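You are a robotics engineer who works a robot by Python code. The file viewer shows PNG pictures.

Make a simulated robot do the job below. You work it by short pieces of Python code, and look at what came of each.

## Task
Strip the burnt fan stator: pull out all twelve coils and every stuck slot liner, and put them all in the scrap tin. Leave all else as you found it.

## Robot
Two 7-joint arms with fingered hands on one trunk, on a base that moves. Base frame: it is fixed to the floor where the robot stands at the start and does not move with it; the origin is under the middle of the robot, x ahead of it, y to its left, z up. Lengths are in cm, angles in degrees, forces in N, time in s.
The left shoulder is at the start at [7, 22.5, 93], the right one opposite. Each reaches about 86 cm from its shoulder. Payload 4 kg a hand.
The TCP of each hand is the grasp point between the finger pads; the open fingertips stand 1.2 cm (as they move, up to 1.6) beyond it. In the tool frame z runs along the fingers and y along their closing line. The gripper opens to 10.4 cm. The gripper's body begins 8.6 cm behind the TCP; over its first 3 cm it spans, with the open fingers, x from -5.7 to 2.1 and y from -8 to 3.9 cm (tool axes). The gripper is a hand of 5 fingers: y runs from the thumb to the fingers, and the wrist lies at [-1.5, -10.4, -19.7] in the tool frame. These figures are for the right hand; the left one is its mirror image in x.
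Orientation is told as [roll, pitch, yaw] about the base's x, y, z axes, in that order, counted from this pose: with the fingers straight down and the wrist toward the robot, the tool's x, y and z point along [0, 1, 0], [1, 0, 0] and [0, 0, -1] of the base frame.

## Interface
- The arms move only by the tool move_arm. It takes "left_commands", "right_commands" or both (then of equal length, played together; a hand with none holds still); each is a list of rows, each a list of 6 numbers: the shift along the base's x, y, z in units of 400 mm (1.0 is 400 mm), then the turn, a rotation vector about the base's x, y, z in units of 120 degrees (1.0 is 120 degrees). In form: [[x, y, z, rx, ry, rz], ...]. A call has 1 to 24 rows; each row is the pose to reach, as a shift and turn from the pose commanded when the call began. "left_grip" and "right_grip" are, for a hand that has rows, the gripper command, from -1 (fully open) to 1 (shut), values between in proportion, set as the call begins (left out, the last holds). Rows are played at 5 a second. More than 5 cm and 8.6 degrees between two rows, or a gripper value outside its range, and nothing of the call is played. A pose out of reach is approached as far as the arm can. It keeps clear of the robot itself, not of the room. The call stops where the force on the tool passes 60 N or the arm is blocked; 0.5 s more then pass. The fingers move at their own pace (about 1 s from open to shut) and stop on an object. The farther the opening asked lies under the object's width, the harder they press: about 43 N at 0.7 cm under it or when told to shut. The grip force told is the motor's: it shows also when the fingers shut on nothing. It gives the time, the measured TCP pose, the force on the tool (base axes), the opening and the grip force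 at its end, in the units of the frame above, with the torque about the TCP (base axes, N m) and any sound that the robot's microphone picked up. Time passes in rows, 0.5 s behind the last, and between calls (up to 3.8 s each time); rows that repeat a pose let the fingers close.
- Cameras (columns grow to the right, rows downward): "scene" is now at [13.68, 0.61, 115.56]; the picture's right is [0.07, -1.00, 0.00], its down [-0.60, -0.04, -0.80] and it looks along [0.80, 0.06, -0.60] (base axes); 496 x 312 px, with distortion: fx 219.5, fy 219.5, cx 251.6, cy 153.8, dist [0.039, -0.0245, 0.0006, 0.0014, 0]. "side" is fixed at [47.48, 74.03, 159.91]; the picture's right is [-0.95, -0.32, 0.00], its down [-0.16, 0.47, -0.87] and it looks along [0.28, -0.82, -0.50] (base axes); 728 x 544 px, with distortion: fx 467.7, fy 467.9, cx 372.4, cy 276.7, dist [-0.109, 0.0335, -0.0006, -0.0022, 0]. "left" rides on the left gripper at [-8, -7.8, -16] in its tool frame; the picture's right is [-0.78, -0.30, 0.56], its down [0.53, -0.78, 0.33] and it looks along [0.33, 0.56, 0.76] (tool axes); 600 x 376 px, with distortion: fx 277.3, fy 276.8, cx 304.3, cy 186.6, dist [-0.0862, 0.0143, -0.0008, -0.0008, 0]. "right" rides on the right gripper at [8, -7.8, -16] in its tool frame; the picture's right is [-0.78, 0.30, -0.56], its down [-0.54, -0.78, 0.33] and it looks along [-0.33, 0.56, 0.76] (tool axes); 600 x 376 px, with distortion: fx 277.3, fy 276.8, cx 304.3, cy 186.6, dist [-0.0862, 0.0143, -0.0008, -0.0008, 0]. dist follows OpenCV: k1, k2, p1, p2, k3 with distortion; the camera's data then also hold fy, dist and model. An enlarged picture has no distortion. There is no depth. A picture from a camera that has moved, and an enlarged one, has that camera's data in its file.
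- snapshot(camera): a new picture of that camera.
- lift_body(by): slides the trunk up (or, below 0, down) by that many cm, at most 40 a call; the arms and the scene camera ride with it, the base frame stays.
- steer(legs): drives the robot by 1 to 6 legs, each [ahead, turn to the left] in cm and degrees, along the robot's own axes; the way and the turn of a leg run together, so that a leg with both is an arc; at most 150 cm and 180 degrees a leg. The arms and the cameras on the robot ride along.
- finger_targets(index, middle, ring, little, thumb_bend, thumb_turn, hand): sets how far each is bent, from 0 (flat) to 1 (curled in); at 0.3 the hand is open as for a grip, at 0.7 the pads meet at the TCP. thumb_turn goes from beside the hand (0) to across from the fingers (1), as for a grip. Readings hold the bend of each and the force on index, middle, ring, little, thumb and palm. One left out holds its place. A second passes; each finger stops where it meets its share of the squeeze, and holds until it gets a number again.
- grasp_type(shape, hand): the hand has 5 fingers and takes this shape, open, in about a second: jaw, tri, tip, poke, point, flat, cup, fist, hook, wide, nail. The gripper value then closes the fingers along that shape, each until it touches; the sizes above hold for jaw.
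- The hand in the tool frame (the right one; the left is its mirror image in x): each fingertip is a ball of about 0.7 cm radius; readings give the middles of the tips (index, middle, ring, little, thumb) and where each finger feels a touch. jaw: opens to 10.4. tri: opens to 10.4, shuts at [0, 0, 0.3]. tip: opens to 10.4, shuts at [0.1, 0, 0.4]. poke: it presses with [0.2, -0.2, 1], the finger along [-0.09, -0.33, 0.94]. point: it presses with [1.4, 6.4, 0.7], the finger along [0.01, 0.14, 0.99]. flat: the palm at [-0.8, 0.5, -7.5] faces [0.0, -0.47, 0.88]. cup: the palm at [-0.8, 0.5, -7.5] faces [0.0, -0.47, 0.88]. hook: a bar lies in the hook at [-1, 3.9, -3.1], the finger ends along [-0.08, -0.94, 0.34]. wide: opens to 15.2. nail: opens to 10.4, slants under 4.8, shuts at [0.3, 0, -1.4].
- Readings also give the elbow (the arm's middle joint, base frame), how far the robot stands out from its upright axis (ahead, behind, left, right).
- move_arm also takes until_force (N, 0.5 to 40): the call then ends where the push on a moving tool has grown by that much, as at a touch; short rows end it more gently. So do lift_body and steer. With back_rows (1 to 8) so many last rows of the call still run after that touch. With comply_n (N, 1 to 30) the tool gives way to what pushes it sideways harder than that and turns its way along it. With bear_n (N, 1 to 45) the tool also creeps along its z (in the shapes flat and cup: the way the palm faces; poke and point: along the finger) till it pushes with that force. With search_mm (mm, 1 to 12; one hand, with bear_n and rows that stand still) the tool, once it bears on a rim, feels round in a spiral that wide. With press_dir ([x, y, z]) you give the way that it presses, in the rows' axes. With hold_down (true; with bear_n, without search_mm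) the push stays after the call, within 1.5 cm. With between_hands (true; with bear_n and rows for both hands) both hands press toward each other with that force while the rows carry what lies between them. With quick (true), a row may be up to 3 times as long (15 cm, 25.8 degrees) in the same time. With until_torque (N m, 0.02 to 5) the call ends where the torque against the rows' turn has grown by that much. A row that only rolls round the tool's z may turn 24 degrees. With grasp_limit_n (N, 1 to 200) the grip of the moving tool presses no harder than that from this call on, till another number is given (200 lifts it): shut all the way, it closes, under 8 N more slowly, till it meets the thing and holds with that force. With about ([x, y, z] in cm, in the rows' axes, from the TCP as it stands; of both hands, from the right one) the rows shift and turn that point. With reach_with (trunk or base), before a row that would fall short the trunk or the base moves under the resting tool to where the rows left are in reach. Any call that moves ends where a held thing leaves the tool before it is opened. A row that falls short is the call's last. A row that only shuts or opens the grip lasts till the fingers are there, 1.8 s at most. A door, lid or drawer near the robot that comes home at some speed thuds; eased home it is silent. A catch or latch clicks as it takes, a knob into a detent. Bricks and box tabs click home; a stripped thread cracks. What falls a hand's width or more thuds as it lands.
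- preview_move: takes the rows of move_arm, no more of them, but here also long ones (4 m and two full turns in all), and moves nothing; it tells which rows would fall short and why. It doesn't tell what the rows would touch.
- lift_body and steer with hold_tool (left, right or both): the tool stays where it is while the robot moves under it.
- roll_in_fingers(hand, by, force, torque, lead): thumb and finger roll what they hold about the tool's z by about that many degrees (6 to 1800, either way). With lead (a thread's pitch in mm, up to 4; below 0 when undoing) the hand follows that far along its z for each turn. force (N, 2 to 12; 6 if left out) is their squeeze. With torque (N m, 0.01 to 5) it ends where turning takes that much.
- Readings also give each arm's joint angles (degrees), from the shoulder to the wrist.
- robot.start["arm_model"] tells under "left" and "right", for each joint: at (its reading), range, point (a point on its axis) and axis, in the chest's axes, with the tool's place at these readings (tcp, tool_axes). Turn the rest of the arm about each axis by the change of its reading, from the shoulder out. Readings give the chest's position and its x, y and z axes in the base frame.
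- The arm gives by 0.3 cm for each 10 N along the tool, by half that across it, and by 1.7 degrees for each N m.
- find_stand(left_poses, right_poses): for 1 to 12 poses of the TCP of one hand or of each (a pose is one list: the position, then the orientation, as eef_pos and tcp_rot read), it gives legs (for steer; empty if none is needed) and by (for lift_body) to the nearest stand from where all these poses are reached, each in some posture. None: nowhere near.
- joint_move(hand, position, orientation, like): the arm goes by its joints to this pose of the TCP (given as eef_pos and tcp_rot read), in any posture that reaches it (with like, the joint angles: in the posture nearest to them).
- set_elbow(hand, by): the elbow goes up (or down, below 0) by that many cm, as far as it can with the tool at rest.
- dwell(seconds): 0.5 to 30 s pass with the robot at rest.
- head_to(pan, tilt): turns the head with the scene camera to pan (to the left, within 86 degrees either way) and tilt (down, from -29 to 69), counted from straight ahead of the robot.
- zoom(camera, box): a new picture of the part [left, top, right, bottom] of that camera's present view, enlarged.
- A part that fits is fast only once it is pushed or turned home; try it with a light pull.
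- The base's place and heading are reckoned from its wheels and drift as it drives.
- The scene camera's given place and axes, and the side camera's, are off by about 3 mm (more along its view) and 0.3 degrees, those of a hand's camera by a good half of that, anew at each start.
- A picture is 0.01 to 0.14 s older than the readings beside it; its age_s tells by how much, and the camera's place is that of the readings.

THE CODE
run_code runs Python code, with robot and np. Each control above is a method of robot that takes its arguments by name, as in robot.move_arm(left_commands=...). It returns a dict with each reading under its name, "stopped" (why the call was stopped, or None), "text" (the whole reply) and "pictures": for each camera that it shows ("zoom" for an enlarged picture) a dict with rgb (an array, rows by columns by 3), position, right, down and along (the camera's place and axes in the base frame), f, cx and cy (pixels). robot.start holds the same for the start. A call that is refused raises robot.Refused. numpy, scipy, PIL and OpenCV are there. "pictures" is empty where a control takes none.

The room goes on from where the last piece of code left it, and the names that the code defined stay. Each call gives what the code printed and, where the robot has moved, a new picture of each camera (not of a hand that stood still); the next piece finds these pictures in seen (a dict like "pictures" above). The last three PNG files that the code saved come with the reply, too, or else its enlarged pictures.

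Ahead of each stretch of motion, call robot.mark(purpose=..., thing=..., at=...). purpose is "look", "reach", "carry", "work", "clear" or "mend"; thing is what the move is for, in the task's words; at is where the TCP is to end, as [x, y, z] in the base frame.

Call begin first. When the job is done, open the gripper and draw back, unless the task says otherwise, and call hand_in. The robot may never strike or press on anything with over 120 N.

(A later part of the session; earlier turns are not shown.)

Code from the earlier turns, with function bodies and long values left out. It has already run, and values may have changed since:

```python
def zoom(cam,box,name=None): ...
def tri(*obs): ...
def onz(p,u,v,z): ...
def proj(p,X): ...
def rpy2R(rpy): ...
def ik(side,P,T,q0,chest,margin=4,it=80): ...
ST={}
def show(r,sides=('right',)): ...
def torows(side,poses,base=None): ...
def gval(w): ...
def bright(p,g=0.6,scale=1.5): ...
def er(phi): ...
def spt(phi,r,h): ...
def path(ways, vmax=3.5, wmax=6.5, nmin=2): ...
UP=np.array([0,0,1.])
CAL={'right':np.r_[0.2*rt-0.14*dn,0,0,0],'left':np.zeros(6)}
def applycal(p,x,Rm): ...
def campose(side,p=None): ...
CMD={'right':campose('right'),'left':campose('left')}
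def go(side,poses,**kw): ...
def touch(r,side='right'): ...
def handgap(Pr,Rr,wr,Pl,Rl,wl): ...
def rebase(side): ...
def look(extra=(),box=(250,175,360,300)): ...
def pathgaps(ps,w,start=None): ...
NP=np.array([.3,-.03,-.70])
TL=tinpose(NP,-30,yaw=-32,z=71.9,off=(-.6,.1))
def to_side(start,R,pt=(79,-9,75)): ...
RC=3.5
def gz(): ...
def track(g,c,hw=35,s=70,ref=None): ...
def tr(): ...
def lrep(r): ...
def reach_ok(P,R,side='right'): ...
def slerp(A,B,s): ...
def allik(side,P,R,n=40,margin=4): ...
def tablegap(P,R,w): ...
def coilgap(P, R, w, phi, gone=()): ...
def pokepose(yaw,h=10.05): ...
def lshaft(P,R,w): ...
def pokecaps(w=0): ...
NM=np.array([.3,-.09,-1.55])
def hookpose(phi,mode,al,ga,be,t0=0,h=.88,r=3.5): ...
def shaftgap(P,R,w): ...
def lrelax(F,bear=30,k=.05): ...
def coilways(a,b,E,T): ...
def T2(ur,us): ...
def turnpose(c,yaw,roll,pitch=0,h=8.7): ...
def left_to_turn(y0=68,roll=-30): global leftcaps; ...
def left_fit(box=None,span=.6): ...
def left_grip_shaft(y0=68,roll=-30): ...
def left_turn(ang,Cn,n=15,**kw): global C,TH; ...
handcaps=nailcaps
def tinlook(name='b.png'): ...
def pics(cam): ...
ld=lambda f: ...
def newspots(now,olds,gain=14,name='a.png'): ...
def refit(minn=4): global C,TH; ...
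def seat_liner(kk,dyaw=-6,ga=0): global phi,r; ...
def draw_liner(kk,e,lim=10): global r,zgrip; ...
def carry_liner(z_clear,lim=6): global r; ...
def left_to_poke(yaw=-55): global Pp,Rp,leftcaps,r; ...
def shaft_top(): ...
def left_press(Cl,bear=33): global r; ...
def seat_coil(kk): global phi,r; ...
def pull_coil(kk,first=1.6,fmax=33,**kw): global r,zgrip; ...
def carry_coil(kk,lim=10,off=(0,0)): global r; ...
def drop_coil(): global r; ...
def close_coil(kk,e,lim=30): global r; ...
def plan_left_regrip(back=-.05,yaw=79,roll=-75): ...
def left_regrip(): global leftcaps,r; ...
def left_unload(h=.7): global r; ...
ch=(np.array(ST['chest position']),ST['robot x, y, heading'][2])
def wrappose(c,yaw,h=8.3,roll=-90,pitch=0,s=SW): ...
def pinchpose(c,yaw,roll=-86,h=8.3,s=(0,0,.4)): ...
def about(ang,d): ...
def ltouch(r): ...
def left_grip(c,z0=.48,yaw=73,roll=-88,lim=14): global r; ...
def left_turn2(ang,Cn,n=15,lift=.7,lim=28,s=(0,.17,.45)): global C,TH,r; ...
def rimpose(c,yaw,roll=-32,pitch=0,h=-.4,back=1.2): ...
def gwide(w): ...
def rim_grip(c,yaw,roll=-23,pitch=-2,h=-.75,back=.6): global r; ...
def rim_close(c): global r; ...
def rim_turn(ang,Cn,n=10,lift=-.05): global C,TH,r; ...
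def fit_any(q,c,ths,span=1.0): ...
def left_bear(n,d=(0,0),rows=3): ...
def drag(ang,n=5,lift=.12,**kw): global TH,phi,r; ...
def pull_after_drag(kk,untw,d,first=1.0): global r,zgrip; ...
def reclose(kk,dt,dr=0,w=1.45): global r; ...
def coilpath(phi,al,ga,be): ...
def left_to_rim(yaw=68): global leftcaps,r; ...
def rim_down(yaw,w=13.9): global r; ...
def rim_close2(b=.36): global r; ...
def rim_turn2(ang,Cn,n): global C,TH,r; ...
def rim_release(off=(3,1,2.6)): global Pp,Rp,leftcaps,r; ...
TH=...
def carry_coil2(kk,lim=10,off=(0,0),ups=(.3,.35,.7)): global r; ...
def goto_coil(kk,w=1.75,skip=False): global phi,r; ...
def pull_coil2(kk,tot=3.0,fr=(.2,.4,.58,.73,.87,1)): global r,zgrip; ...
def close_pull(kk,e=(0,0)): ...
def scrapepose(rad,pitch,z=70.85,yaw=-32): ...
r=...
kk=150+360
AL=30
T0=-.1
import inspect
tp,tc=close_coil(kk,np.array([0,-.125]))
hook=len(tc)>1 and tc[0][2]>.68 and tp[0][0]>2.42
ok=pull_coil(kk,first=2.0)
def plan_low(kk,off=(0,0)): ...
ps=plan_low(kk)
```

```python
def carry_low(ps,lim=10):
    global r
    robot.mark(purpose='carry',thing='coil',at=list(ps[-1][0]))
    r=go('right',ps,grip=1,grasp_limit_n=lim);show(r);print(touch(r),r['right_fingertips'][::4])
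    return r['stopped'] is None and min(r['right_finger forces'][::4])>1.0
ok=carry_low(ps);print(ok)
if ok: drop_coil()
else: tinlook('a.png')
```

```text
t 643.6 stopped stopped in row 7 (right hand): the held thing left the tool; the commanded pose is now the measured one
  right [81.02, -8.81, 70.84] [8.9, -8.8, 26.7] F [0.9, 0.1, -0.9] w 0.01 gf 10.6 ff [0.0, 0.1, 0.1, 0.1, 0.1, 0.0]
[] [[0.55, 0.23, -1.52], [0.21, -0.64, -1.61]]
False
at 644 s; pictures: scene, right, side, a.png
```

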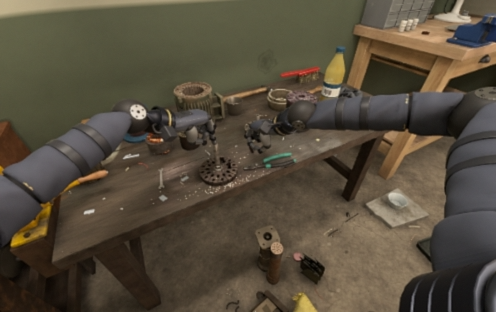

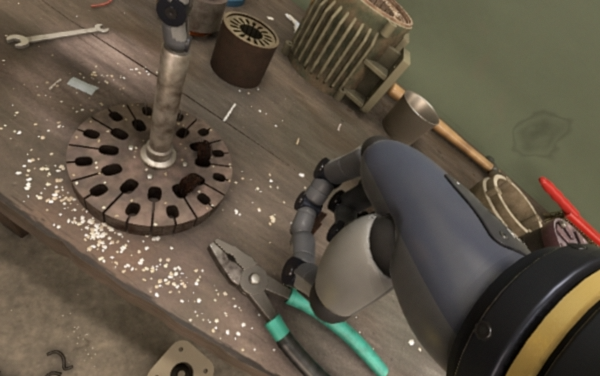

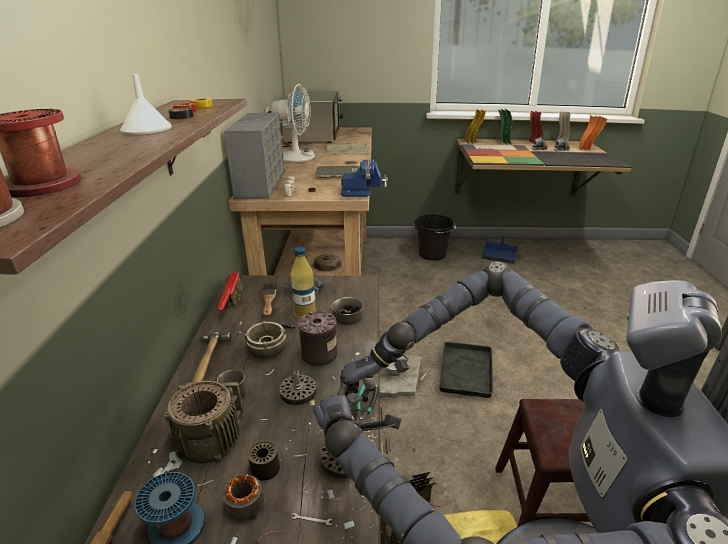

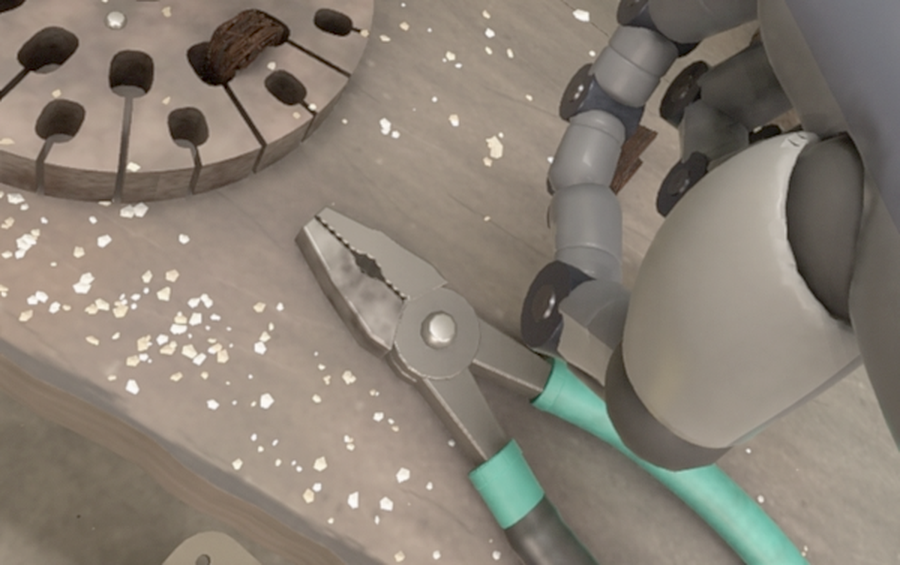

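```python
p0=robot.snapshot(camera='scene')['pictures']['scene'];u=proj(p0,np.array([83,-8,65.5]))[0];print(u)
ps_=zoom('scene',[int(u[0]-36),int(u[1]-30),int(u[0]+40),int(u[1]+22)]);bright(ps_,g=.5,scale=1.8).save('a.png')
p1=robot.snapshot(camera='side')['pictures']['side'];u=proj(p1,np.array([83,-8,65.5]))[0];print(u)
pd_=zoom('side',[int(u[0]-36),int(u[1]-30),int(u[0]+40),int(u[1]+30)]);bright(pd_,g=.5,scale=1.5).save('b.png')
pr_=zoom('right',[260,170,350,260]);bright(pr_,g=.5,scale=1.5).save('c.png')
```

```text
[249.8837894  158.86361578]
[345.03052504 417.19536304]
at 644 s; pictures: a.png, b.png, c.png
```

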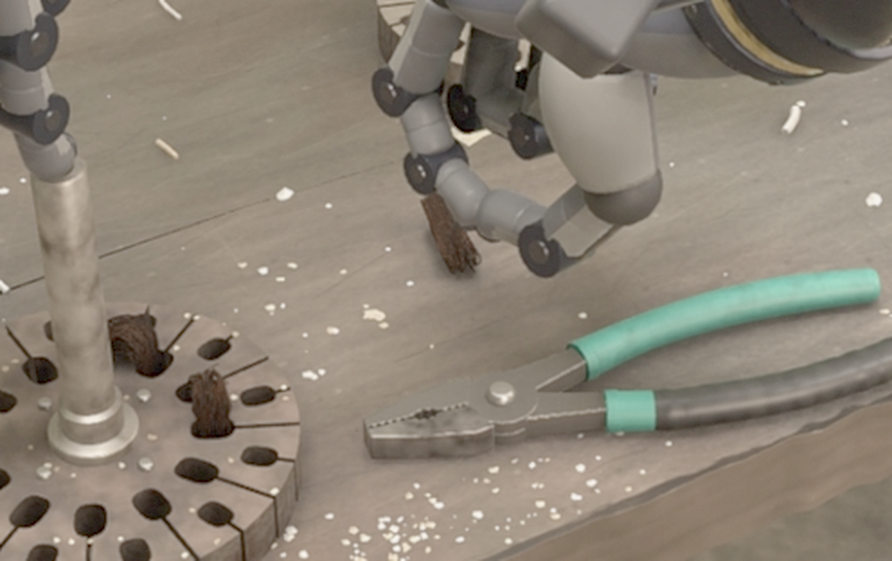

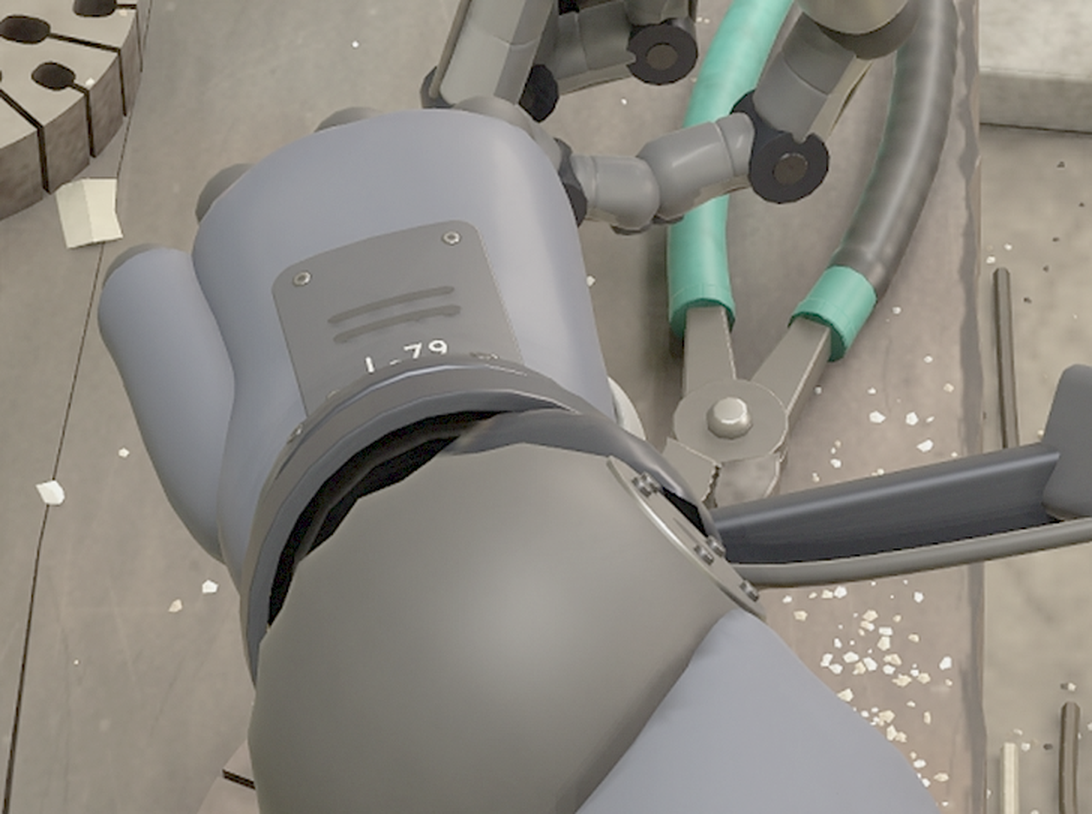

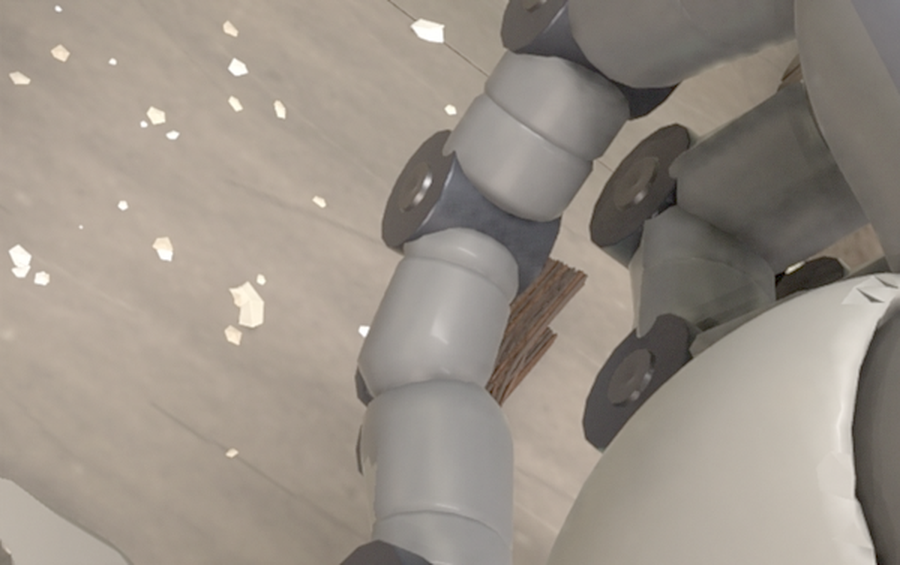

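```python
print(CAL.keys())
a,b=campose('right');qr=applycal(pr_,CAL['right'],b)
print(ps_['rgb'].shape,pr_['rgb'].shape,a,b)
print(NP,NM)
```

```text
dict_keys(['right', 'left', 'scene'])
(312, 496, 3) (377, 600, 3) [81.0210462  -8.4659192  70.92896742] [[-0.46580934  0.88239279  0.06636727]
 [ 0.871646    0.44462264  0.20626189]
 [ 0.15249561  0.15392748 -0.97624352]]
[ 0.3  -0.03 -0.7 ] [ 0.3  -0.09 -1.55]
at 644 s; pictures: none, as the robot has not moved
```

```python
qs=applycal(ps_,CAL['scene'],np.eye(3));print(CAL['scene'])
print(tri((qs,432/1.8,199/1.8),(qr,570/1.5,270/1.5)))
for z in (65.1,65.6,66.2,66.9):
    print(z,onz(qs,432/1.8,199/1.8,z).round(2),onz(qs,463/1.8,268/1.8,z).round(2),'|',onz(qr,570/1.5,270/1.5,z).round(2),onz(qr,548/1.5,335/1.5,z).round(2))
p2=zoom('scene',[240,146,262,164]);bright(p2,g=.5,scale=2).save('a.png')
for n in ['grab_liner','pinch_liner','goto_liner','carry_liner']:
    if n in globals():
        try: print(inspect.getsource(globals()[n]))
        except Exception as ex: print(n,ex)
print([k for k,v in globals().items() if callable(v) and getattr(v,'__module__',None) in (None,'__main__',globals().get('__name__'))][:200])
```

```text
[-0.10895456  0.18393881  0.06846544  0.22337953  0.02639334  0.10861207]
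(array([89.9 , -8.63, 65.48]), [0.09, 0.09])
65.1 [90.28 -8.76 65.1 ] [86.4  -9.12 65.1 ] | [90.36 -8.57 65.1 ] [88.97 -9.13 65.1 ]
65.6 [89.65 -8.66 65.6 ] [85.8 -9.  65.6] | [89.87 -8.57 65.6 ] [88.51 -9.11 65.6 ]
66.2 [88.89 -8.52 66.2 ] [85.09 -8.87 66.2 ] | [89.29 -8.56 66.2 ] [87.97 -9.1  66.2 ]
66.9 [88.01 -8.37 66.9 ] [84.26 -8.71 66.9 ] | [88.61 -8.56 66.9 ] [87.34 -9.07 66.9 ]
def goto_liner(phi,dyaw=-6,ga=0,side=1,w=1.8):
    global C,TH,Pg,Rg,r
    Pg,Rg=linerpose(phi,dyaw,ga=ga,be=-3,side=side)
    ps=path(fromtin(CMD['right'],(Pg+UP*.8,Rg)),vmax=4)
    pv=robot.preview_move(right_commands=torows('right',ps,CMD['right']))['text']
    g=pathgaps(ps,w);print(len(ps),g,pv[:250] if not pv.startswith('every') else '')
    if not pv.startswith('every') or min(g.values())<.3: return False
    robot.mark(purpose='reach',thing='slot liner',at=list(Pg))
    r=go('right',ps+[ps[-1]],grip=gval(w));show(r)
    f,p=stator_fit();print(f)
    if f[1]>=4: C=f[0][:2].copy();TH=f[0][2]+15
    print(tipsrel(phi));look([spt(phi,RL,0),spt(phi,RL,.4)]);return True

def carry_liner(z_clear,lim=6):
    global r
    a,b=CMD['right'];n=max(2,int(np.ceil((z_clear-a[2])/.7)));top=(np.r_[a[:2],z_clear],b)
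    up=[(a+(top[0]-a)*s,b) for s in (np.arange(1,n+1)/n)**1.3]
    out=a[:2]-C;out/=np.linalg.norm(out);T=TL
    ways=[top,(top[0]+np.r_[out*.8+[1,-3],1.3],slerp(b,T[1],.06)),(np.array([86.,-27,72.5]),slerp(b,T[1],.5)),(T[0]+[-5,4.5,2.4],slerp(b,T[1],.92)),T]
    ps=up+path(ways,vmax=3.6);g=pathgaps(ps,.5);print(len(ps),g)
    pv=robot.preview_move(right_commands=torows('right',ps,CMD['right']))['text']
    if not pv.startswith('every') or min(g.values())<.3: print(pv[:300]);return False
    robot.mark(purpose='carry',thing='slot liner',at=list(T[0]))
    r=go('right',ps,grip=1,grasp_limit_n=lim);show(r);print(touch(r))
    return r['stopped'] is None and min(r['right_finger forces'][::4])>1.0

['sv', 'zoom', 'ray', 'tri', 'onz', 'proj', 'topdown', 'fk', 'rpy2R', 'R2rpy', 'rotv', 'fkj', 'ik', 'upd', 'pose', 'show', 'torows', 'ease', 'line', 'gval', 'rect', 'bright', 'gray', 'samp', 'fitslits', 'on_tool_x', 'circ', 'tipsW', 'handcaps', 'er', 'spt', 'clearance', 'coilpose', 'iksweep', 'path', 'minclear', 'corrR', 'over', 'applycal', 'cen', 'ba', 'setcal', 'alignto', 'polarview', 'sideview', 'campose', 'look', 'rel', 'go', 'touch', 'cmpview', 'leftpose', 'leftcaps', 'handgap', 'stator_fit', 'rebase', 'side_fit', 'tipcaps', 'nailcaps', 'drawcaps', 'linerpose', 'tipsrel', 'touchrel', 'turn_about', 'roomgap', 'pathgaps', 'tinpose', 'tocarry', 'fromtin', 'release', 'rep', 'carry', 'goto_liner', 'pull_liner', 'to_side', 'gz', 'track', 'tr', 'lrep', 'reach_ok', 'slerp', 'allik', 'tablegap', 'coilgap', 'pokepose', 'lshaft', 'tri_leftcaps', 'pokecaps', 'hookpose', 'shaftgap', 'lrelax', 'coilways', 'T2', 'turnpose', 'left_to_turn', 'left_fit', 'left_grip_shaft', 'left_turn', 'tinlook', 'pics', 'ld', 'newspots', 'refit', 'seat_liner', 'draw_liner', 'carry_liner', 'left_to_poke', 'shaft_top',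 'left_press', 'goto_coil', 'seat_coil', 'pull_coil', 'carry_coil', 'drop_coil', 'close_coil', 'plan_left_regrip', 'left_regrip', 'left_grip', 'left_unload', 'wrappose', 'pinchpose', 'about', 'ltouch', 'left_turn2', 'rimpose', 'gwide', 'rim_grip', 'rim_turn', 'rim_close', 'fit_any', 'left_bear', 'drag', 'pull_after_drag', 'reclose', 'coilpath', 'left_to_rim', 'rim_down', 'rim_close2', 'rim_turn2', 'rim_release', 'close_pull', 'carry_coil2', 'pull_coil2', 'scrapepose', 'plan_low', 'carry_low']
at 644 s; pictures: a.png
```

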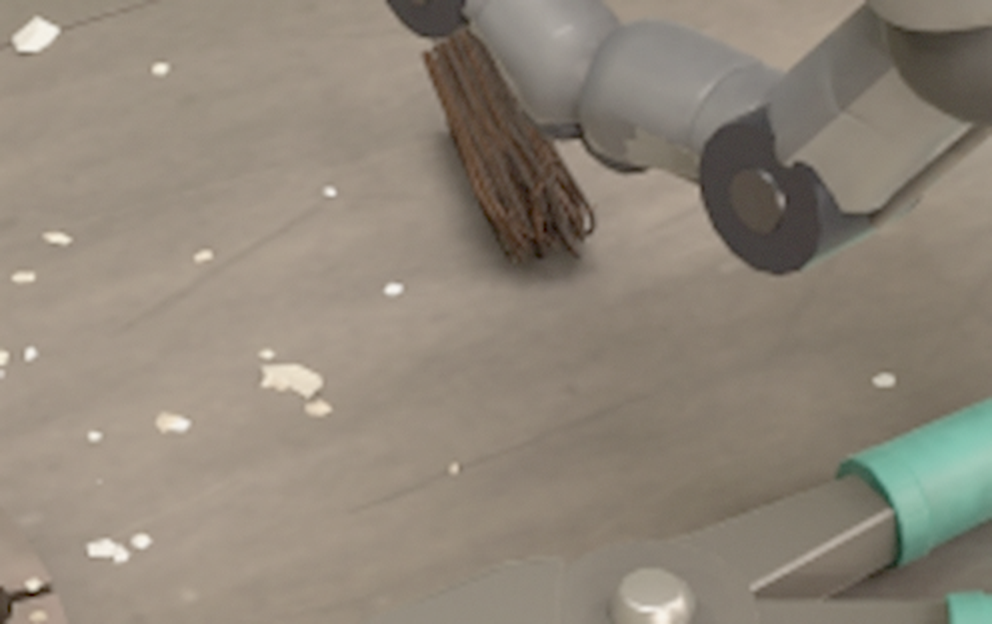

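```python
for z in (64.85,65.3,66.0,66.9):
    q2=applycal(p2,CAL['scene'],np.eye(3));print(z,[onz(q2,u/2,v/2,z).round(2).tolist() for u,v in [(425,52),(470,33),(515,262),(585,250)]])
G=np.array([87.6,-9.05,64.85]);a,b=rebase('right');CMD['left']=campose('left')
for yaw in (70,80,90,95):
    for ga,be in ((0,-3),(10,-3),(20,-3),(-10,-3)):
        R=rpy2R([ga,be,yaw]);P=G-R@NP
        ps=path([(a,b),(P+UP*3.2,R),(P+UP*.4,R)],vmax=3)
        pv=robot.preview_move(right_commands=torows('right',ps,CMD['right']))['text']
        print(yaw,ga,len(ps),pathgaps(ps,2.2),pv[:60].replace('\n',' '))
```

```text
64.85 [[90.63, -8.46, 64.85], [90.9, -9.07, 64.85], [86.47, -8.8, 64.85], [86.53, -9.65, 64.85]]
65.3 [[90.06, -8.37, 65.3], [90.33, -8.97, 65.3], [85.94, -8.7, 65.3], [86.0, -9.55, 65.3]]
66.0 [[89.18, -8.22, 66.0], [89.44, -8.81, 66.0], [85.11, -8.55, 66.0], [85.17, -9.38, 66.0]]
66.9 [[88.04, -8.03, 66.9], [88.29, -8.61, 66.9], [84.05, -8.35, 66.9], [84.1, -9.17, 66.9]]
70 0 10 {'motor': 8.7, 'bottle': 33.9, 'st2': 2.0, 'tin': 29.7, 'table': -0.9, 'shaft': 10.1, 'left': 9.8} right hand would fall short: row 2, 3, 4, 5, 6, 7, 8, 9, 10 
70 10 10 {'motor': 5.6, 'bottle': 31.0, 'st2': 0.4, 'tin': 27.5, 'table': -0.9, 'shaft': 10.1, 'left': 9.9} right hand would fall short: row 2, 3, 4, 5, 6, 7, 8, 9, 10 
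70 20 11 {'motor': 2.4, 'bottle': 28.3, 'st2': -1.1, 'tin': 25.4, 'table': -1.0, 'shaft': 10.1, 'left': 10.0} right hand would fall short: row 2, 3, 4, 5, 6, 7, 8, 9, 10,
70 -10 10 {'motor': 11.7, 'bottle': 37.0, 'st2': 3.0, 'tin': 31.9, 'table': -0.9, 'shaft': 10.0, 'left': 9.5} right hand would fall short: row 3, 4, 5, 6, 7, 8, 9, 10 (ro
80 0 12 {'motor': 7.1, 'bottle': 32.4, 'st2': 2.3, 'tin': 28.9, 'table': -0.9, 'shaft': 9.9, 'left': 9.8} right hand would fall short: row 3, 4, 5, 6, 7, 8, 9, 10, 11
80 10 12 {'motor': 4.3, 'bottle': 29.9, 'st2': 0.5, 'tin': 27.2, 'table': -0.9, 'shaft': 10.0, 'left': 9.9} right hand would fall short: row 2, 3, 4, 5, 6, 7, 8, 9, 10,
80 20 13 {'motor': 1.6, 'bottle': 27.6, 'st2': -1.1, 'tin': 25.7, 'table': -1.0, 'shaft': 10.1, 'left': 9.9} right hand would fall short: row 3, 4, 5, 6, 7, 8, 9, 10, 11
80 -10 12 {'motor': 9.9, 'bottle': 35.1, 'st2': 3.1, 'tin': 30.5, 'table': -0.9, 'shaft': 9.7, 'left': 9.4} right hand would fall short: row 3, 4, 5, 6, 7, 8, 9, 10, 11
90 0 14 {'motor': 5.8, 'bottle': 31.2, 'st2': 2.4, 'tin': 28.4, 'table': -0.9, 'shaft': 9.5, 'left': 9.5} right hand would fall short: row 3, 4, 5, 6, 7, 8, 9, 10, 11
90 10 14 {'motor': 3.6, 'bottle': 29.2, 'st2': 0.6, 'tin': 27.4, 'table': -0.9, 'shaft': 9.8, 'left': 9.7} right hand would fall short: row 3, 4, 5, 6, 7, 8, 9, 10, 11
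90 20 15 {'motor': 1.6, 'bottle': 27.4, 'st2': -1.1, 'tin': 26.5, 'table': -1.0, 'shaft': 10.0, 'left': 9.9} right hand would fall short: row 3, 4, 5, 6, 7, 8, 9, 10, 11
90 -10 14 {'motor': 8.2, 'bottle': 33.4, 'st2': 3.3, 'tin': 29.4, 'table': -0.9, 'shaft': 9.2, 'left': 9.2} right hand would fall short: row 3, 4, 5, 6, 7, 8, 9, 10, 11
95 0 15 {'motor': 5.3, 'bottle': 30.7, 'st2': 2.4, 'tin': 28.3, 'table': -0.9, 'shaft': 9.3, 'left': 9.3} right hand would fall short: row 3, 4, 5, 6, 7, 8, 9, 10, 11
95 10 15 {'motor': 3.4, 'bottle': 29.0, 'st2': 0.7, 'tin': 27.6, 'table': -0.9, 'shaft': 9.6, 'left': 9.6} right hand would fall short: row 3, 4, 5, 6, 7, 8, 9, 10, 11
95 20 16 {'motor': 1.9, 'bottle': 27.6, 'st2': -1.0, 'tin': 27.1, 'table': -1.0, 'shaft': 9.9, 'left': 9.8} right hand would fall short: row 3, 4, 5, 6, 7, 8, 9, 10, 11
95 -10 15 {'motor': 7.4, 'bottle': 32.7, 'st2': 3.4, 'tin': 29.0, 'table': -0.9, 'shaft': 9.0, 'left': 9.0} right hand would fall short: row 3, 4, 5, 6, 7, 8, 9, 10, 11
at 644 s; pictures: scene, side
```

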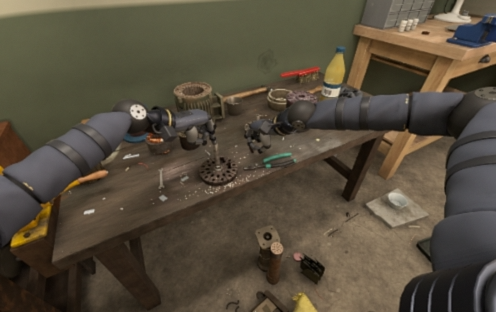

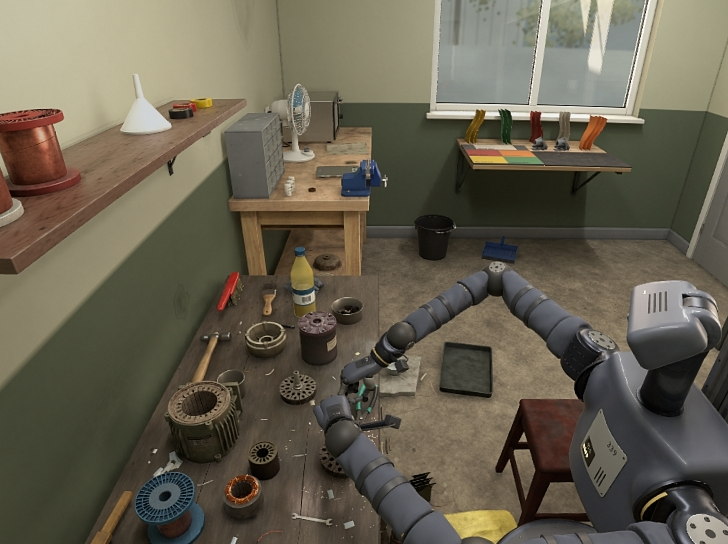

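```python
for yaw in (75,85,95):
    for ga,be in ((-15,-3),(-20,-3),(-25,-3),(-30,-3)):
        R=rpy2R([ga,be,yaw]);P=G+UP*1.1-R@NM
        ps=path([(a,b),(P+UP*3.0+[-1,0,0],R),(P,R)],vmax=3)
        pv=robot.preview_move(right_commands=torows('right',ps,CMD['right']))['text']
        print(yaw,ga,len(ps),pathgaps(ps,2.2),pv[:130].replace('\n',' '))
```

```text
75 -15 12 {'motor': 12.0, 'bottle': 37.3, 'st2': 3.3, 'tin': 32.0, 'table': -1.1, 'shaft': 8.2, 'left': 8.2} right hand would fall short: row 3, 4, 5, 6, 7, 8, 9, 10, 11, 12 (row 3: joint 7 at its end (1 is at the shoulder); short by 0.3 c
75 -20 12 {'motor': 13.3, 'bottle': 38.7, 'st2': 3.6, 'tin': 32.9, 'table': -1.1, 'shaft': 8.0, 'left': 8.0} right hand would fall short: row 4, 5, 6, 7, 8, 9, 10, 11, 12 (row 4: joint 7 at its end (1 is at the shoulder); short by 0.7 cm a
75 -25 13 {'motor': 14.5, 'bottle': 40.1, 'st2': 4.0, 'tin': 33.8, 'table': -1.1, 'shaft': 7.8, 'left': 7.7} right hand would fall short: row 4, 5, 6, 7, 8, 9, 10, 11, 12, 13 (row 4: joint 7 at its end (1 is at the shoulder); short by 0.3 
75 -30 13 {'motor': 15.6, 'bottle': 41.4, 'st2': 4.3, 'tin': 34.6, 'table': -1.1, 'shaft': 7.5, 'left': 7.4} right hand would fall short: row 6, 7, 8, 9, 10, 11, 12, 13 (row 6: joint 3, 7 at its end (1 is at the shoulder); short by 0.9 cm 
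85 -15 14 {'motor': 10.2, 'bottle': 35.4, 'st2': 3.4, 'tin': 30.6, 'table': -1.1, 'shaft': 7.6, 'left': 7.8} right hand would fall short: row 3, 4, 5, 6, 7, 8, 9, 10, 11, 12, 13, 14 (row 3: joint 7 at its end (1 is at the shoulder); short 
85 -20 14 {'motor': 11.4, 'bottle': 36.6, 'st2': 3.7, 'tin': 31.2, 'table': -1.1, 'shaft': 7.4, 'left': 7.6} right hand would fall short: row 4, 5, 6, 7, 8, 9, 10, 11, 12, 13, 14 (row 4: joint 7 at its end (1 is at the shoulder); short by 
85 -25 14 {'motor': 12.6, 'bottle': 37.9, 'st2': 4.0, 'tin': 31.8, 'table': -1.1, 'shaft': 7.3, 'left': 7.4} right hand would fall short: row 4, 5, 6, 7, 8, 9, 10, 11, 12, 13, 14 (row 4: joint 7 at its end (1 is at the shoulder); short by 
85 -30 15 {'motor': 13.8, 'bottle': 39.1, 'st2': 4.4, 'tin': 32.5, 'table': -1.1, 'shaft': 7.2, 'left': 7.3} right hand would fall short: row 4, 5, 6, 7, 8, 9, 10, 11, 12, 13, 14, 15 (row 4: joint 7 at its end (1 is at the shoulder); short
95 -15 15 {'motor': 8.3, 'bottle': 33.7, 'st2': 3.6, 'tin': 29.4, 'table': -1.1, 'shaft': 7.1, 'left': 7.3} right hand would fall short: row 3, 4, 5, 6, 7, 8, 9, 10, 11, 12, 13, 14, 15 (row 3: joint 7 at its end (1 is at the shoulder); sh
95 -20 16 {'motor': 9.4, 'bottle': 34.7, 'st2': 3.9, 'tin': 29.7, 'table': -1.1, 'shaft': 7.0, 'left': 7.2} right hand would fall short: row 3, 4, 5, 6, 7, 8, 9, 10, 11, 12, 13, 14, 15, 16 (row 3: joint 7 at its end (1 is at the shoulder)
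95 -25 16 {'motor': 10.5, 'bottle': 35.7, 'st2': 4.2, 'tin': 30.1, 'table': -1.1, 'shaft': 6.9, 'left': 7.1} right hand would fall short: row 4, 5, 6, 7, 8, 9, 10, 11, 12, 13, 14, 15, 16 (row 4: joint 7 at its end (1 is at the shoulder); s
95 -30 16 {'motor': 11.6, 'bottle': 36.7, 'st2': 4.5, 'tin': 30.5, 'table': -1.1, 'shaft': 6.7, 'left': 7.0} right hand would fall short: row 4, 5, 6, 7, 8, 9, 10, 11, 12, 13, 14, 15, 16 (row 4: joint 7 at its end (1 is at the shoulder); s
at 644 s; pictures: scene, side
```

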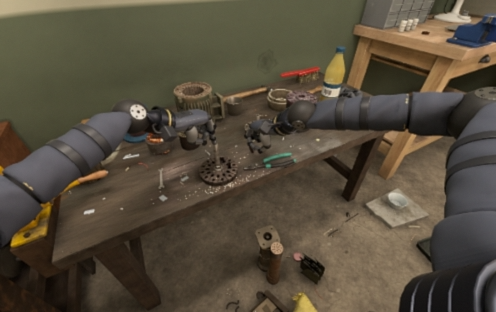

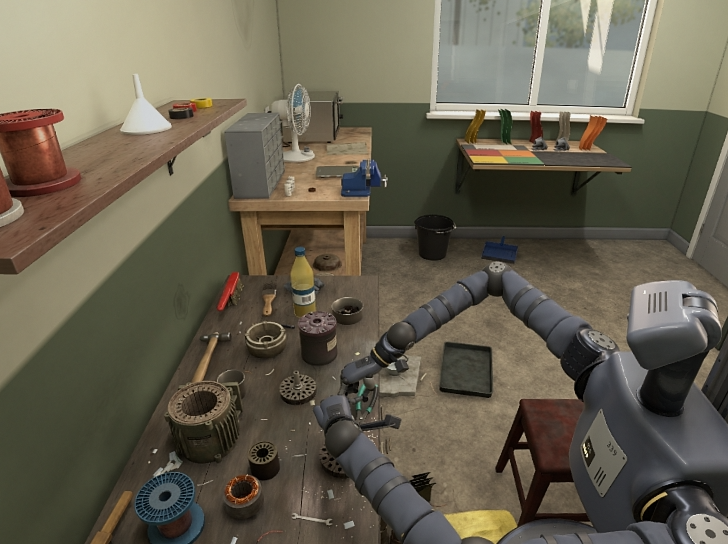

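```python
print(ch)
q0=np.array(ST['right_joint angles'])
for yaw in (50,60,70,80,90):
    for be in (-3,-15,10):
        row=[]
        for ga in (-10,-20,-30,-40,-50):
            R=rpy2R([ga,be,yaw]);P=G+UP*1.1-R@NM
            q,e,pts=ik('right',P,R,q0,ch,margin=3,it=150)
            row.append('%5.1f(q7 %4d)'%(e,q[6]))
        print(yaw,be,row)
for yaw in (90,-90):
    for ga in (-30,-15,15,30):
        R=rpy2R([ga,-3,yaw]);P=G+UP*1.1-R@NM
        print(yaw,ga,[q.round(0).tolist() for q,_ in allik('right',P,R,n=20)],handgap(P,R,2.2,*CMD['left'],1))
```

```text
(array([13.91,  2.  , 93.33]), 17.2)
50 -3 ['  1.6(q7 -169)', '  0.0(q7 -165)', '  0.0(q7 -147)', '  0.0(q7 -137)', '  0.7(q7 -126)']
50 -15 ['  0.1(q7 -100)', '  0.0(q7 -142)', '  0.0(q7 -129)', '  0.9(q7 -169)', '  3.6(q7 -169)']
50 10 ['  3.1(q7 -169)', '  1.1(q7 -169)', '  0.0(q7 -166)', '  0.0(q7 -155)', '  0.0(q7 -147)']
60 -3 ['  3.6(q7 -169)', '  1.2(q7 -169)', '  0.0(q7 -165)', '  0.0(q7 -147)', '  0.5(q7 -169)']
60 -15 ['  0.2(q7 -106)', '  0.0(q7 -167)', '  0.0(q7 -144)', '  0.0(q7 -160)', '  2.4(q7 -169)']
60 10 ['  4.9(q7 -169)', '  2.8(q7 -169)', '  0.7(q7 -169)', '  0.0(q7 -165)', '  0.0(q7 -154)']
70 -3 ['  5.6(q7 -169)', '  3.1(q7 -169)', '  0.5(q7 -169)', '  0.0(q7 -163)', '  0.0(q7 -167)']
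70 -15 ['  0.5(q7 -111)', '  0.0(q7 -126)', '  0.0(q7 -169)', '  0.0(q7 -153)', '  1.3(q7 -169)']
70 10 ['  6.6(q7 -169)', '  4.4(q7 -169)', '  2.2(q7 -169)', '  0.0(q7 -168)', '  0.0(q7 -164)']
80 -3 ['  7.5(q7 -169)', '  3.3(q7 -127)', '  1.5(q7 -134)', '  0.0(q7 -169)', '  0.0(q7 -165)']
80 -15 ['  0.8(q7 -115)', '  0.0(q7 -124)', '  0.0(q7 -152)', '  0.0(q7 -169)', '  0.5(q7 -169)']
80 10 ['  8.3(q7 -169)', '  6.0(q7 -169)', '  3.6(q7 -169)', '  1.2(q7 -169)', '  0.0(q7 -168)']
90 -3 ['  4.3(q7 -109)', '  3.7(q7 -131)', '  1.8(q7 -140)', '  0.0(q7 -153)', '  0.0(q7 -169)']
90 -15 ['  0.9(q7 -117)', '  0.1(q7 -127)', '  0.0(q7 -144)', '  0.0(q7 -169)', '  0.0(q7 -169)']
90 10 [' 10.0(q7 -169)', '  7.5(q7 -169)', '  4.9(q7 -169)', '  2.3(q7 -169)', '  0.0(q7 -169)']
90 -30 [[92.0, 53.0, -115.0, 72.0, -41.0, 28.0, 86.0], [101.0, 49.0, -131.0, 72.0, 160.0, -24.0, -108.0]] 10.15
90 -15 [[102.0, 39.0, -143.0, 56.0, -3.0, 44.0, 73.0], [92.0, 45.0, -116.0, 56.0, 147.0, -47.0, -92.0]] 10.51
90 15 [] 12.39
90 30 [] 13.09
-90 -30 [] 7.2
-90 -15 [] 3.12
-90 15 [[54.0, 7.0, -21.0, 56.0, 157.0, 110.0, -70.0], [101.0, 14.0, -143.0, 56.0, -87.0, 81.0, -30.0], [77.0, 24.0, -86.0, 56.0, 44.0, -105.0, 141.0], [57.0, -19.0, 34.0, 56.0, 100.0, 88.0, -87.0]] -3.09
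-90 30 [[94.0, 25.0, -123.0, 69.0, 63.0, -88.0, 168.0], [47.0, 13.0, -29.0, 69.0, 160.0, 107.0, -57.0], [45.0, -16.0, 18.0, 69.0, -69.0, -84.0, 101.0], [89.0, 27.0, -113.0, 69.0, -125.0, 93.0, -15.0]] -2.58
at 644 s; pictures: none, as the robot has not moved
```

```python
G=np.array([87.35,-8.9,64.85])
def lowest(P,R,w):
    S,r_,_=handcaps(w);W=P+S@R.T;cam=P+R@np.array([8,-7.8,-16]);return round(float((W[:,2]-r_).min()-64.85),2),cam.round(1).tolist()
for yaw,ga,be in ((70,-35,-5),(70,-40,-5),(75,-40,-5),(80,-40,-5),(75,-35,-10),(80,-35,-10),(85,-40,-8),(80,-45,-5),(88,-45,-5)):
    R=rpy2R([ga,be,yaw]);P=G+UP*1.1-R@NM
    Rm=rpy2R([ga*.75,be-6,(27+yaw)/2-4])
    ps=path([(a,b),((a+P)/2+UP*2.2+[-.5,0,0],Rm),(P+UP*2.6+[-1,0,0],R),(P,R)],vmax=3)
    pv=robot.preview_move(right_commands=torows('right',ps,CMD['right']))['text']
    print(yaw,ga,be,len(ps),lowest(P,R,2.4),pathgaps(ps,2.4),pv[:170].replace('\n',' ') if not pv.startswith('every') else 'OK')
```

```text
70 -35 -5 14 (0.22, [70.8, -11.7, 72.7]) {'motor': 16.3, 'bottle': 43.0, 'st2': 5.0, 'tin': 36.5, 'table': -1.1, 'shaft': 6.7, 'left': 6.5} OK
70 -40 -5 14 (0.21, [70.3, -11.4, 71.4]) {'motor': 16.3, 'bottle': 43.0, 'st2': 5.4, 'tin': 37.2, 'table': -1.1, 'shaft': 6.2, 'left': 6.1} OK
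75 -40 -5 15 (0.21, [70.6, -12.9, 71.4]) {'motor': 16.0, 'bottle': 42.7, 'st2': 5.4, 'tin': 36.1, 'table': -1.1, 'shaft': 6.3, 'left': 6.1} OK
80 -40 -5 16 (0.21, [71.0, -14.4, 71.4]) {'motor': 15.7, 'bottle': 42.4, 'st2': 5.4, 'tin': 34.7, 'table': -1.1, 'shaft': 6.3, 'left': 6.1} OK
75 -35 -10 14 (0.02, [71.0, -13.7, 71.9]) {'motor': 16.0, 'bottle': 42.3, 'st2': 5.0, 'tin': 34.2, 'table': -1.3, 'shaft': 7.0, 'left': 6.8} OK
80 -35 -10 15 (0.02, [71.4, -15.1, 71.9]) {'motor': 15.5, 'bottle': 40.9, 'st2': 4.9, 'tin': 32.9, 'table': -1.3, 'shaft': 7.1, 'left': 6.8} OK
85 -40 -8 16 (0.12, [71.5, -16.0, 70.9]) {'motor': 15.4, 'bottle': 41.0, 'st2': 5.3, 'tin': 32.8, 'table': -1.2, 'shaft': 6.6, 'left': 6.4} OK
80 -45 -5 16 (0.21, [70.5, -14.2, 70.0]) {'motor': 15.7, 'bottle': 42.4, 'st2': 5.8, 'tin': 35.5, 'table': -1.1, 'shaft': 5.9, 'left': 5.8} OK
88 -45 -5 17 (0.21, [71.4, -16.4, 70.0]) {'motor': 15.3, 'bottle': 41.7, 'st2': 5.8, 'tin': 33.2, 'table': -1.1, 'shaft': 6.0, 'left': 5.8} OK
at 644 s; pictures: scene, side
```

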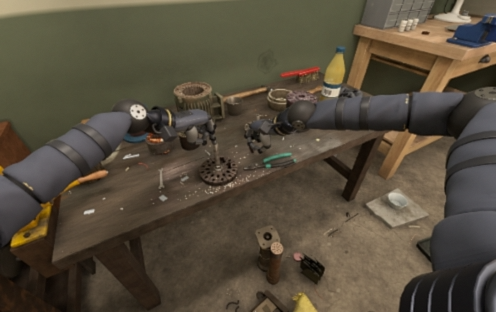

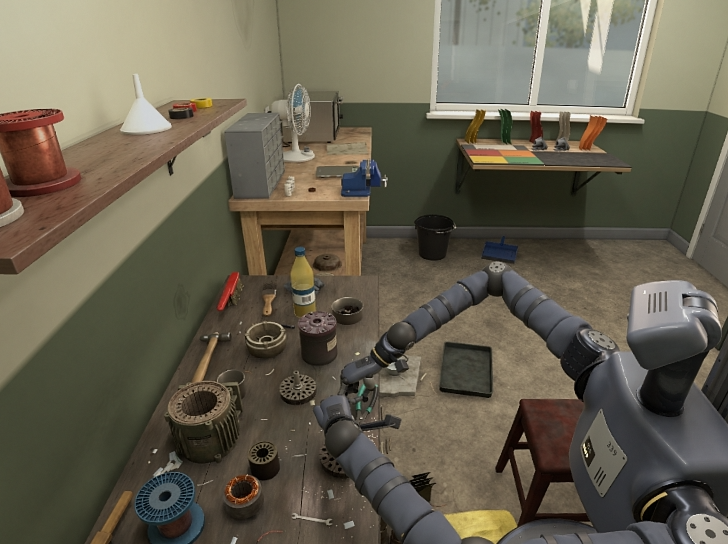

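```python
yaw,ga,be=80,-40,-5
Rg=rpy2R([ga,be,yaw]);Pg=G+UP*1.1-Rg@NM;Rm=rpy2R([ga*.75,be-6,(27+yaw)/2-4])
ps=path([(a,b),((a+Pg)/2+UP*2.0+[-.5,0,0],Rm),(Pg+UP*2.2+[-1.2,0,0],Rg)],vmax=3)
pv=robot.preview_move(right_commands=torows('right',ps,CMD['right']))['text'];print(len(ps),pv[:40])
robot.mark(purpose='mend',thing='coil',at=list(Pg))
r=go('right',ps,grip=gval(2.6),grasp_limit_n=20);show(r);print(r['right_fingertips'][::4],r['right_joint angles'])
a,b=campose('right');pr2=zoom('right',[235,170,365,300]);qr2=applycal(pr2,CAL['right'],b)
look([G+UP*1.1,G],box=(235,170,365,300))
p3=zoom('scene',[234,138,268,168]);bright(p3,g=.5,scale=2).save('b.png');print(pr2['rgb'].shape,p3['rgb'].shape)
```

```text
12 every row is in reach
right fingertips a
t 647.4 stopped None
  right [87.28, -9.39, 67.06] [-39.9, -5.2, 79.8] F [-0.3, 0.0, -1.1] w 2.53 gf 0.1 ff [0.0, 0.0, 0.0, 0.0, 0.0, 0.0]
[[0.2, 1.99, -1.22], [0.31, -2.17, -1.52]] [108.2, 53.5, -138.9, 89.2, -145.3, 2.0, -160.0]
(377, 600, 3) (312, 496, 3)
at 647 s; pictures: scene, right, side, a.png, b.png
```

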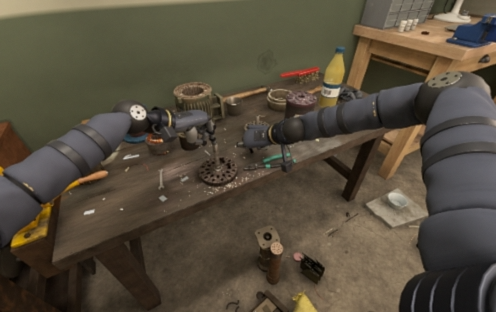

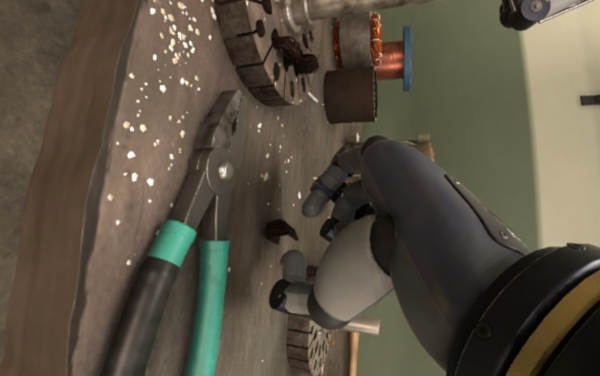

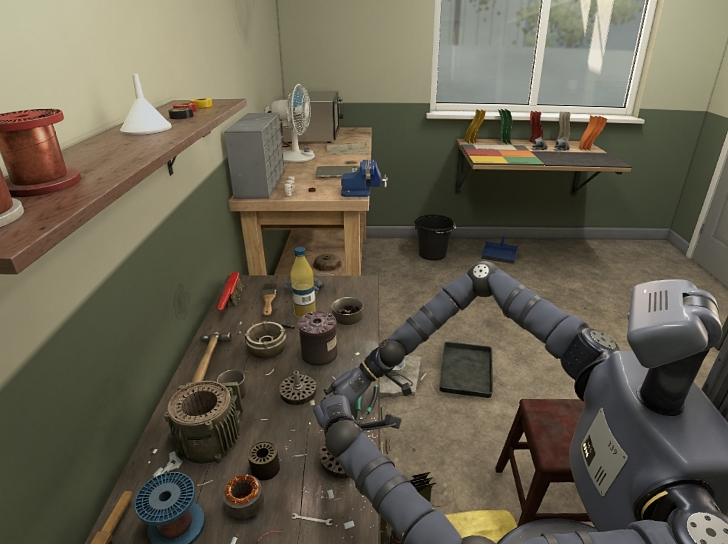

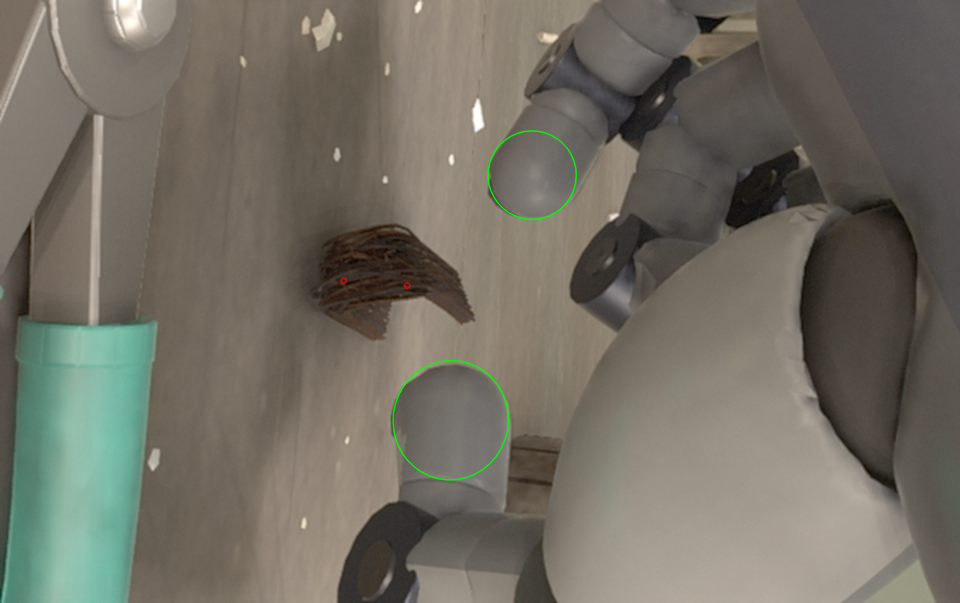

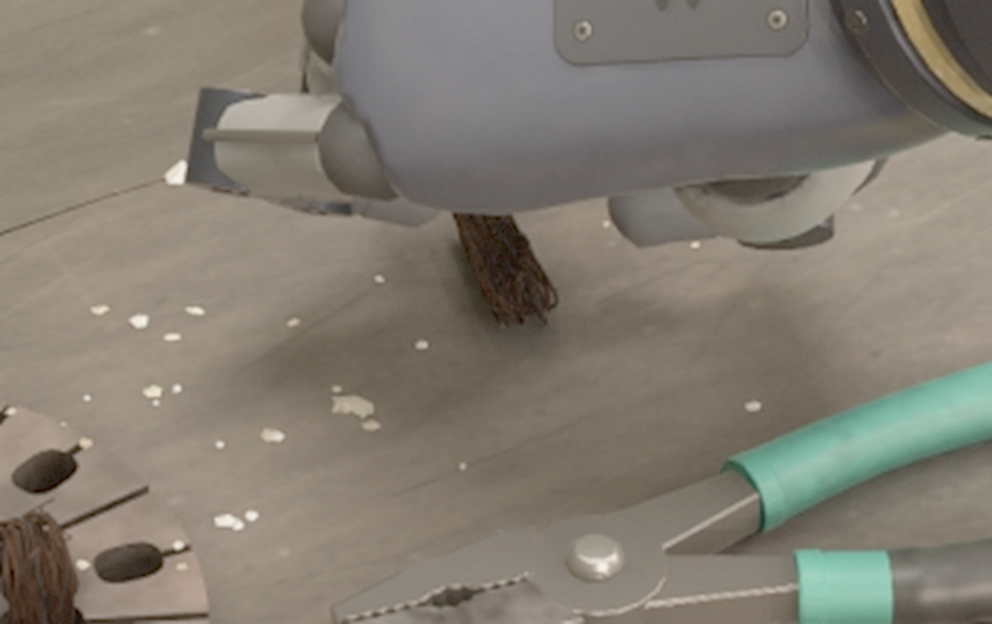

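```python
print('upper end',tri((qr2,468/1.6,302/1.6),(qr,568/1.5,270/1.5),(q2,447/2,42/2)))
print('lower end',tri((qr2,384/1.6,325/1.6),(qr,548/1.5,335/1.5)))
print('arch',tri((qr2,355/1.6,260/1.6),(q2,548/2,222/2)))
tp=np.array(ST['right_fingertips'])[[0,4]];print([(a+b@t).round(2) for t in tp])
```

```text
upper end (array([89.1 , -8.52, 66.3 ]), [0.07, 0.05, 0.12])
lower end (array([89.06, -9.11, 64.98]), [0.03, 0.03])
arch (array([85.98, -9.08, 65.72]), [0.08, 0.08])
[array([86.68, -7.21, 67.91]), array([ 85.67, -11.25,  67.7 ])]
at 647 s; pictures: none, as the robot has not moved
```

```python
G=np.array([86.9,-8.95,64.85]);a,b=rebase('right');Pg=G+UP*1.02-b@NM;print(lowest(Pg,b,2.5),Pg-a)
robot.mark(purpose='mend',thing='coil',at=list(Pg))
r=go('right',[(a+(Pg-a)*s,b) for s in (.25,.6,.88,1)],grip=gval(1.9));show(r)
r=go('right',[(Pg,b)]*2,grip=1,grasp_limit_n=6);show(r);print(r['right_fingertips'][::4],touch(r))
look([G+UP*1.0],box=(235,170,365,300))
```

```text
(0.13, [70.5, -14.4, 71.3]) [ 0.87878938  0.26304175 -2.04266108]
t 648.6 stopped None
  right [88.28, -9.13, 65.09] [-39.9, -5.2, 79.8] F [0.0, -0.7, 0.8] w 1.87 gf 0.1 ff [0.0, 0.0, 0.0, 0.0, 1.0, 0.0]
t 649.9 stopped None
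  right [88.27, -9.14, 65.06] [-39.8, -5.2, 79.9] F [-0.2, -0.1, 0.8] w 0.35 gf 3.3 ff [2.1, 0.0, 0.0, 0.0, 2.1, 0.0]
[[0.44, 0.67, -1.42], [0.22, -1.32, -1.42]] ['left_mean force: [0.48, -1.05, 32.58]', 'right_mean force: [-0.09, -0.14, 0.46]', 'right_touch: [[0.33, 0.05, -0.86], -, -, -, [0.47, -0.79, -1.01]]']
at 650 s; pictures: scene, right, side, a.png
```

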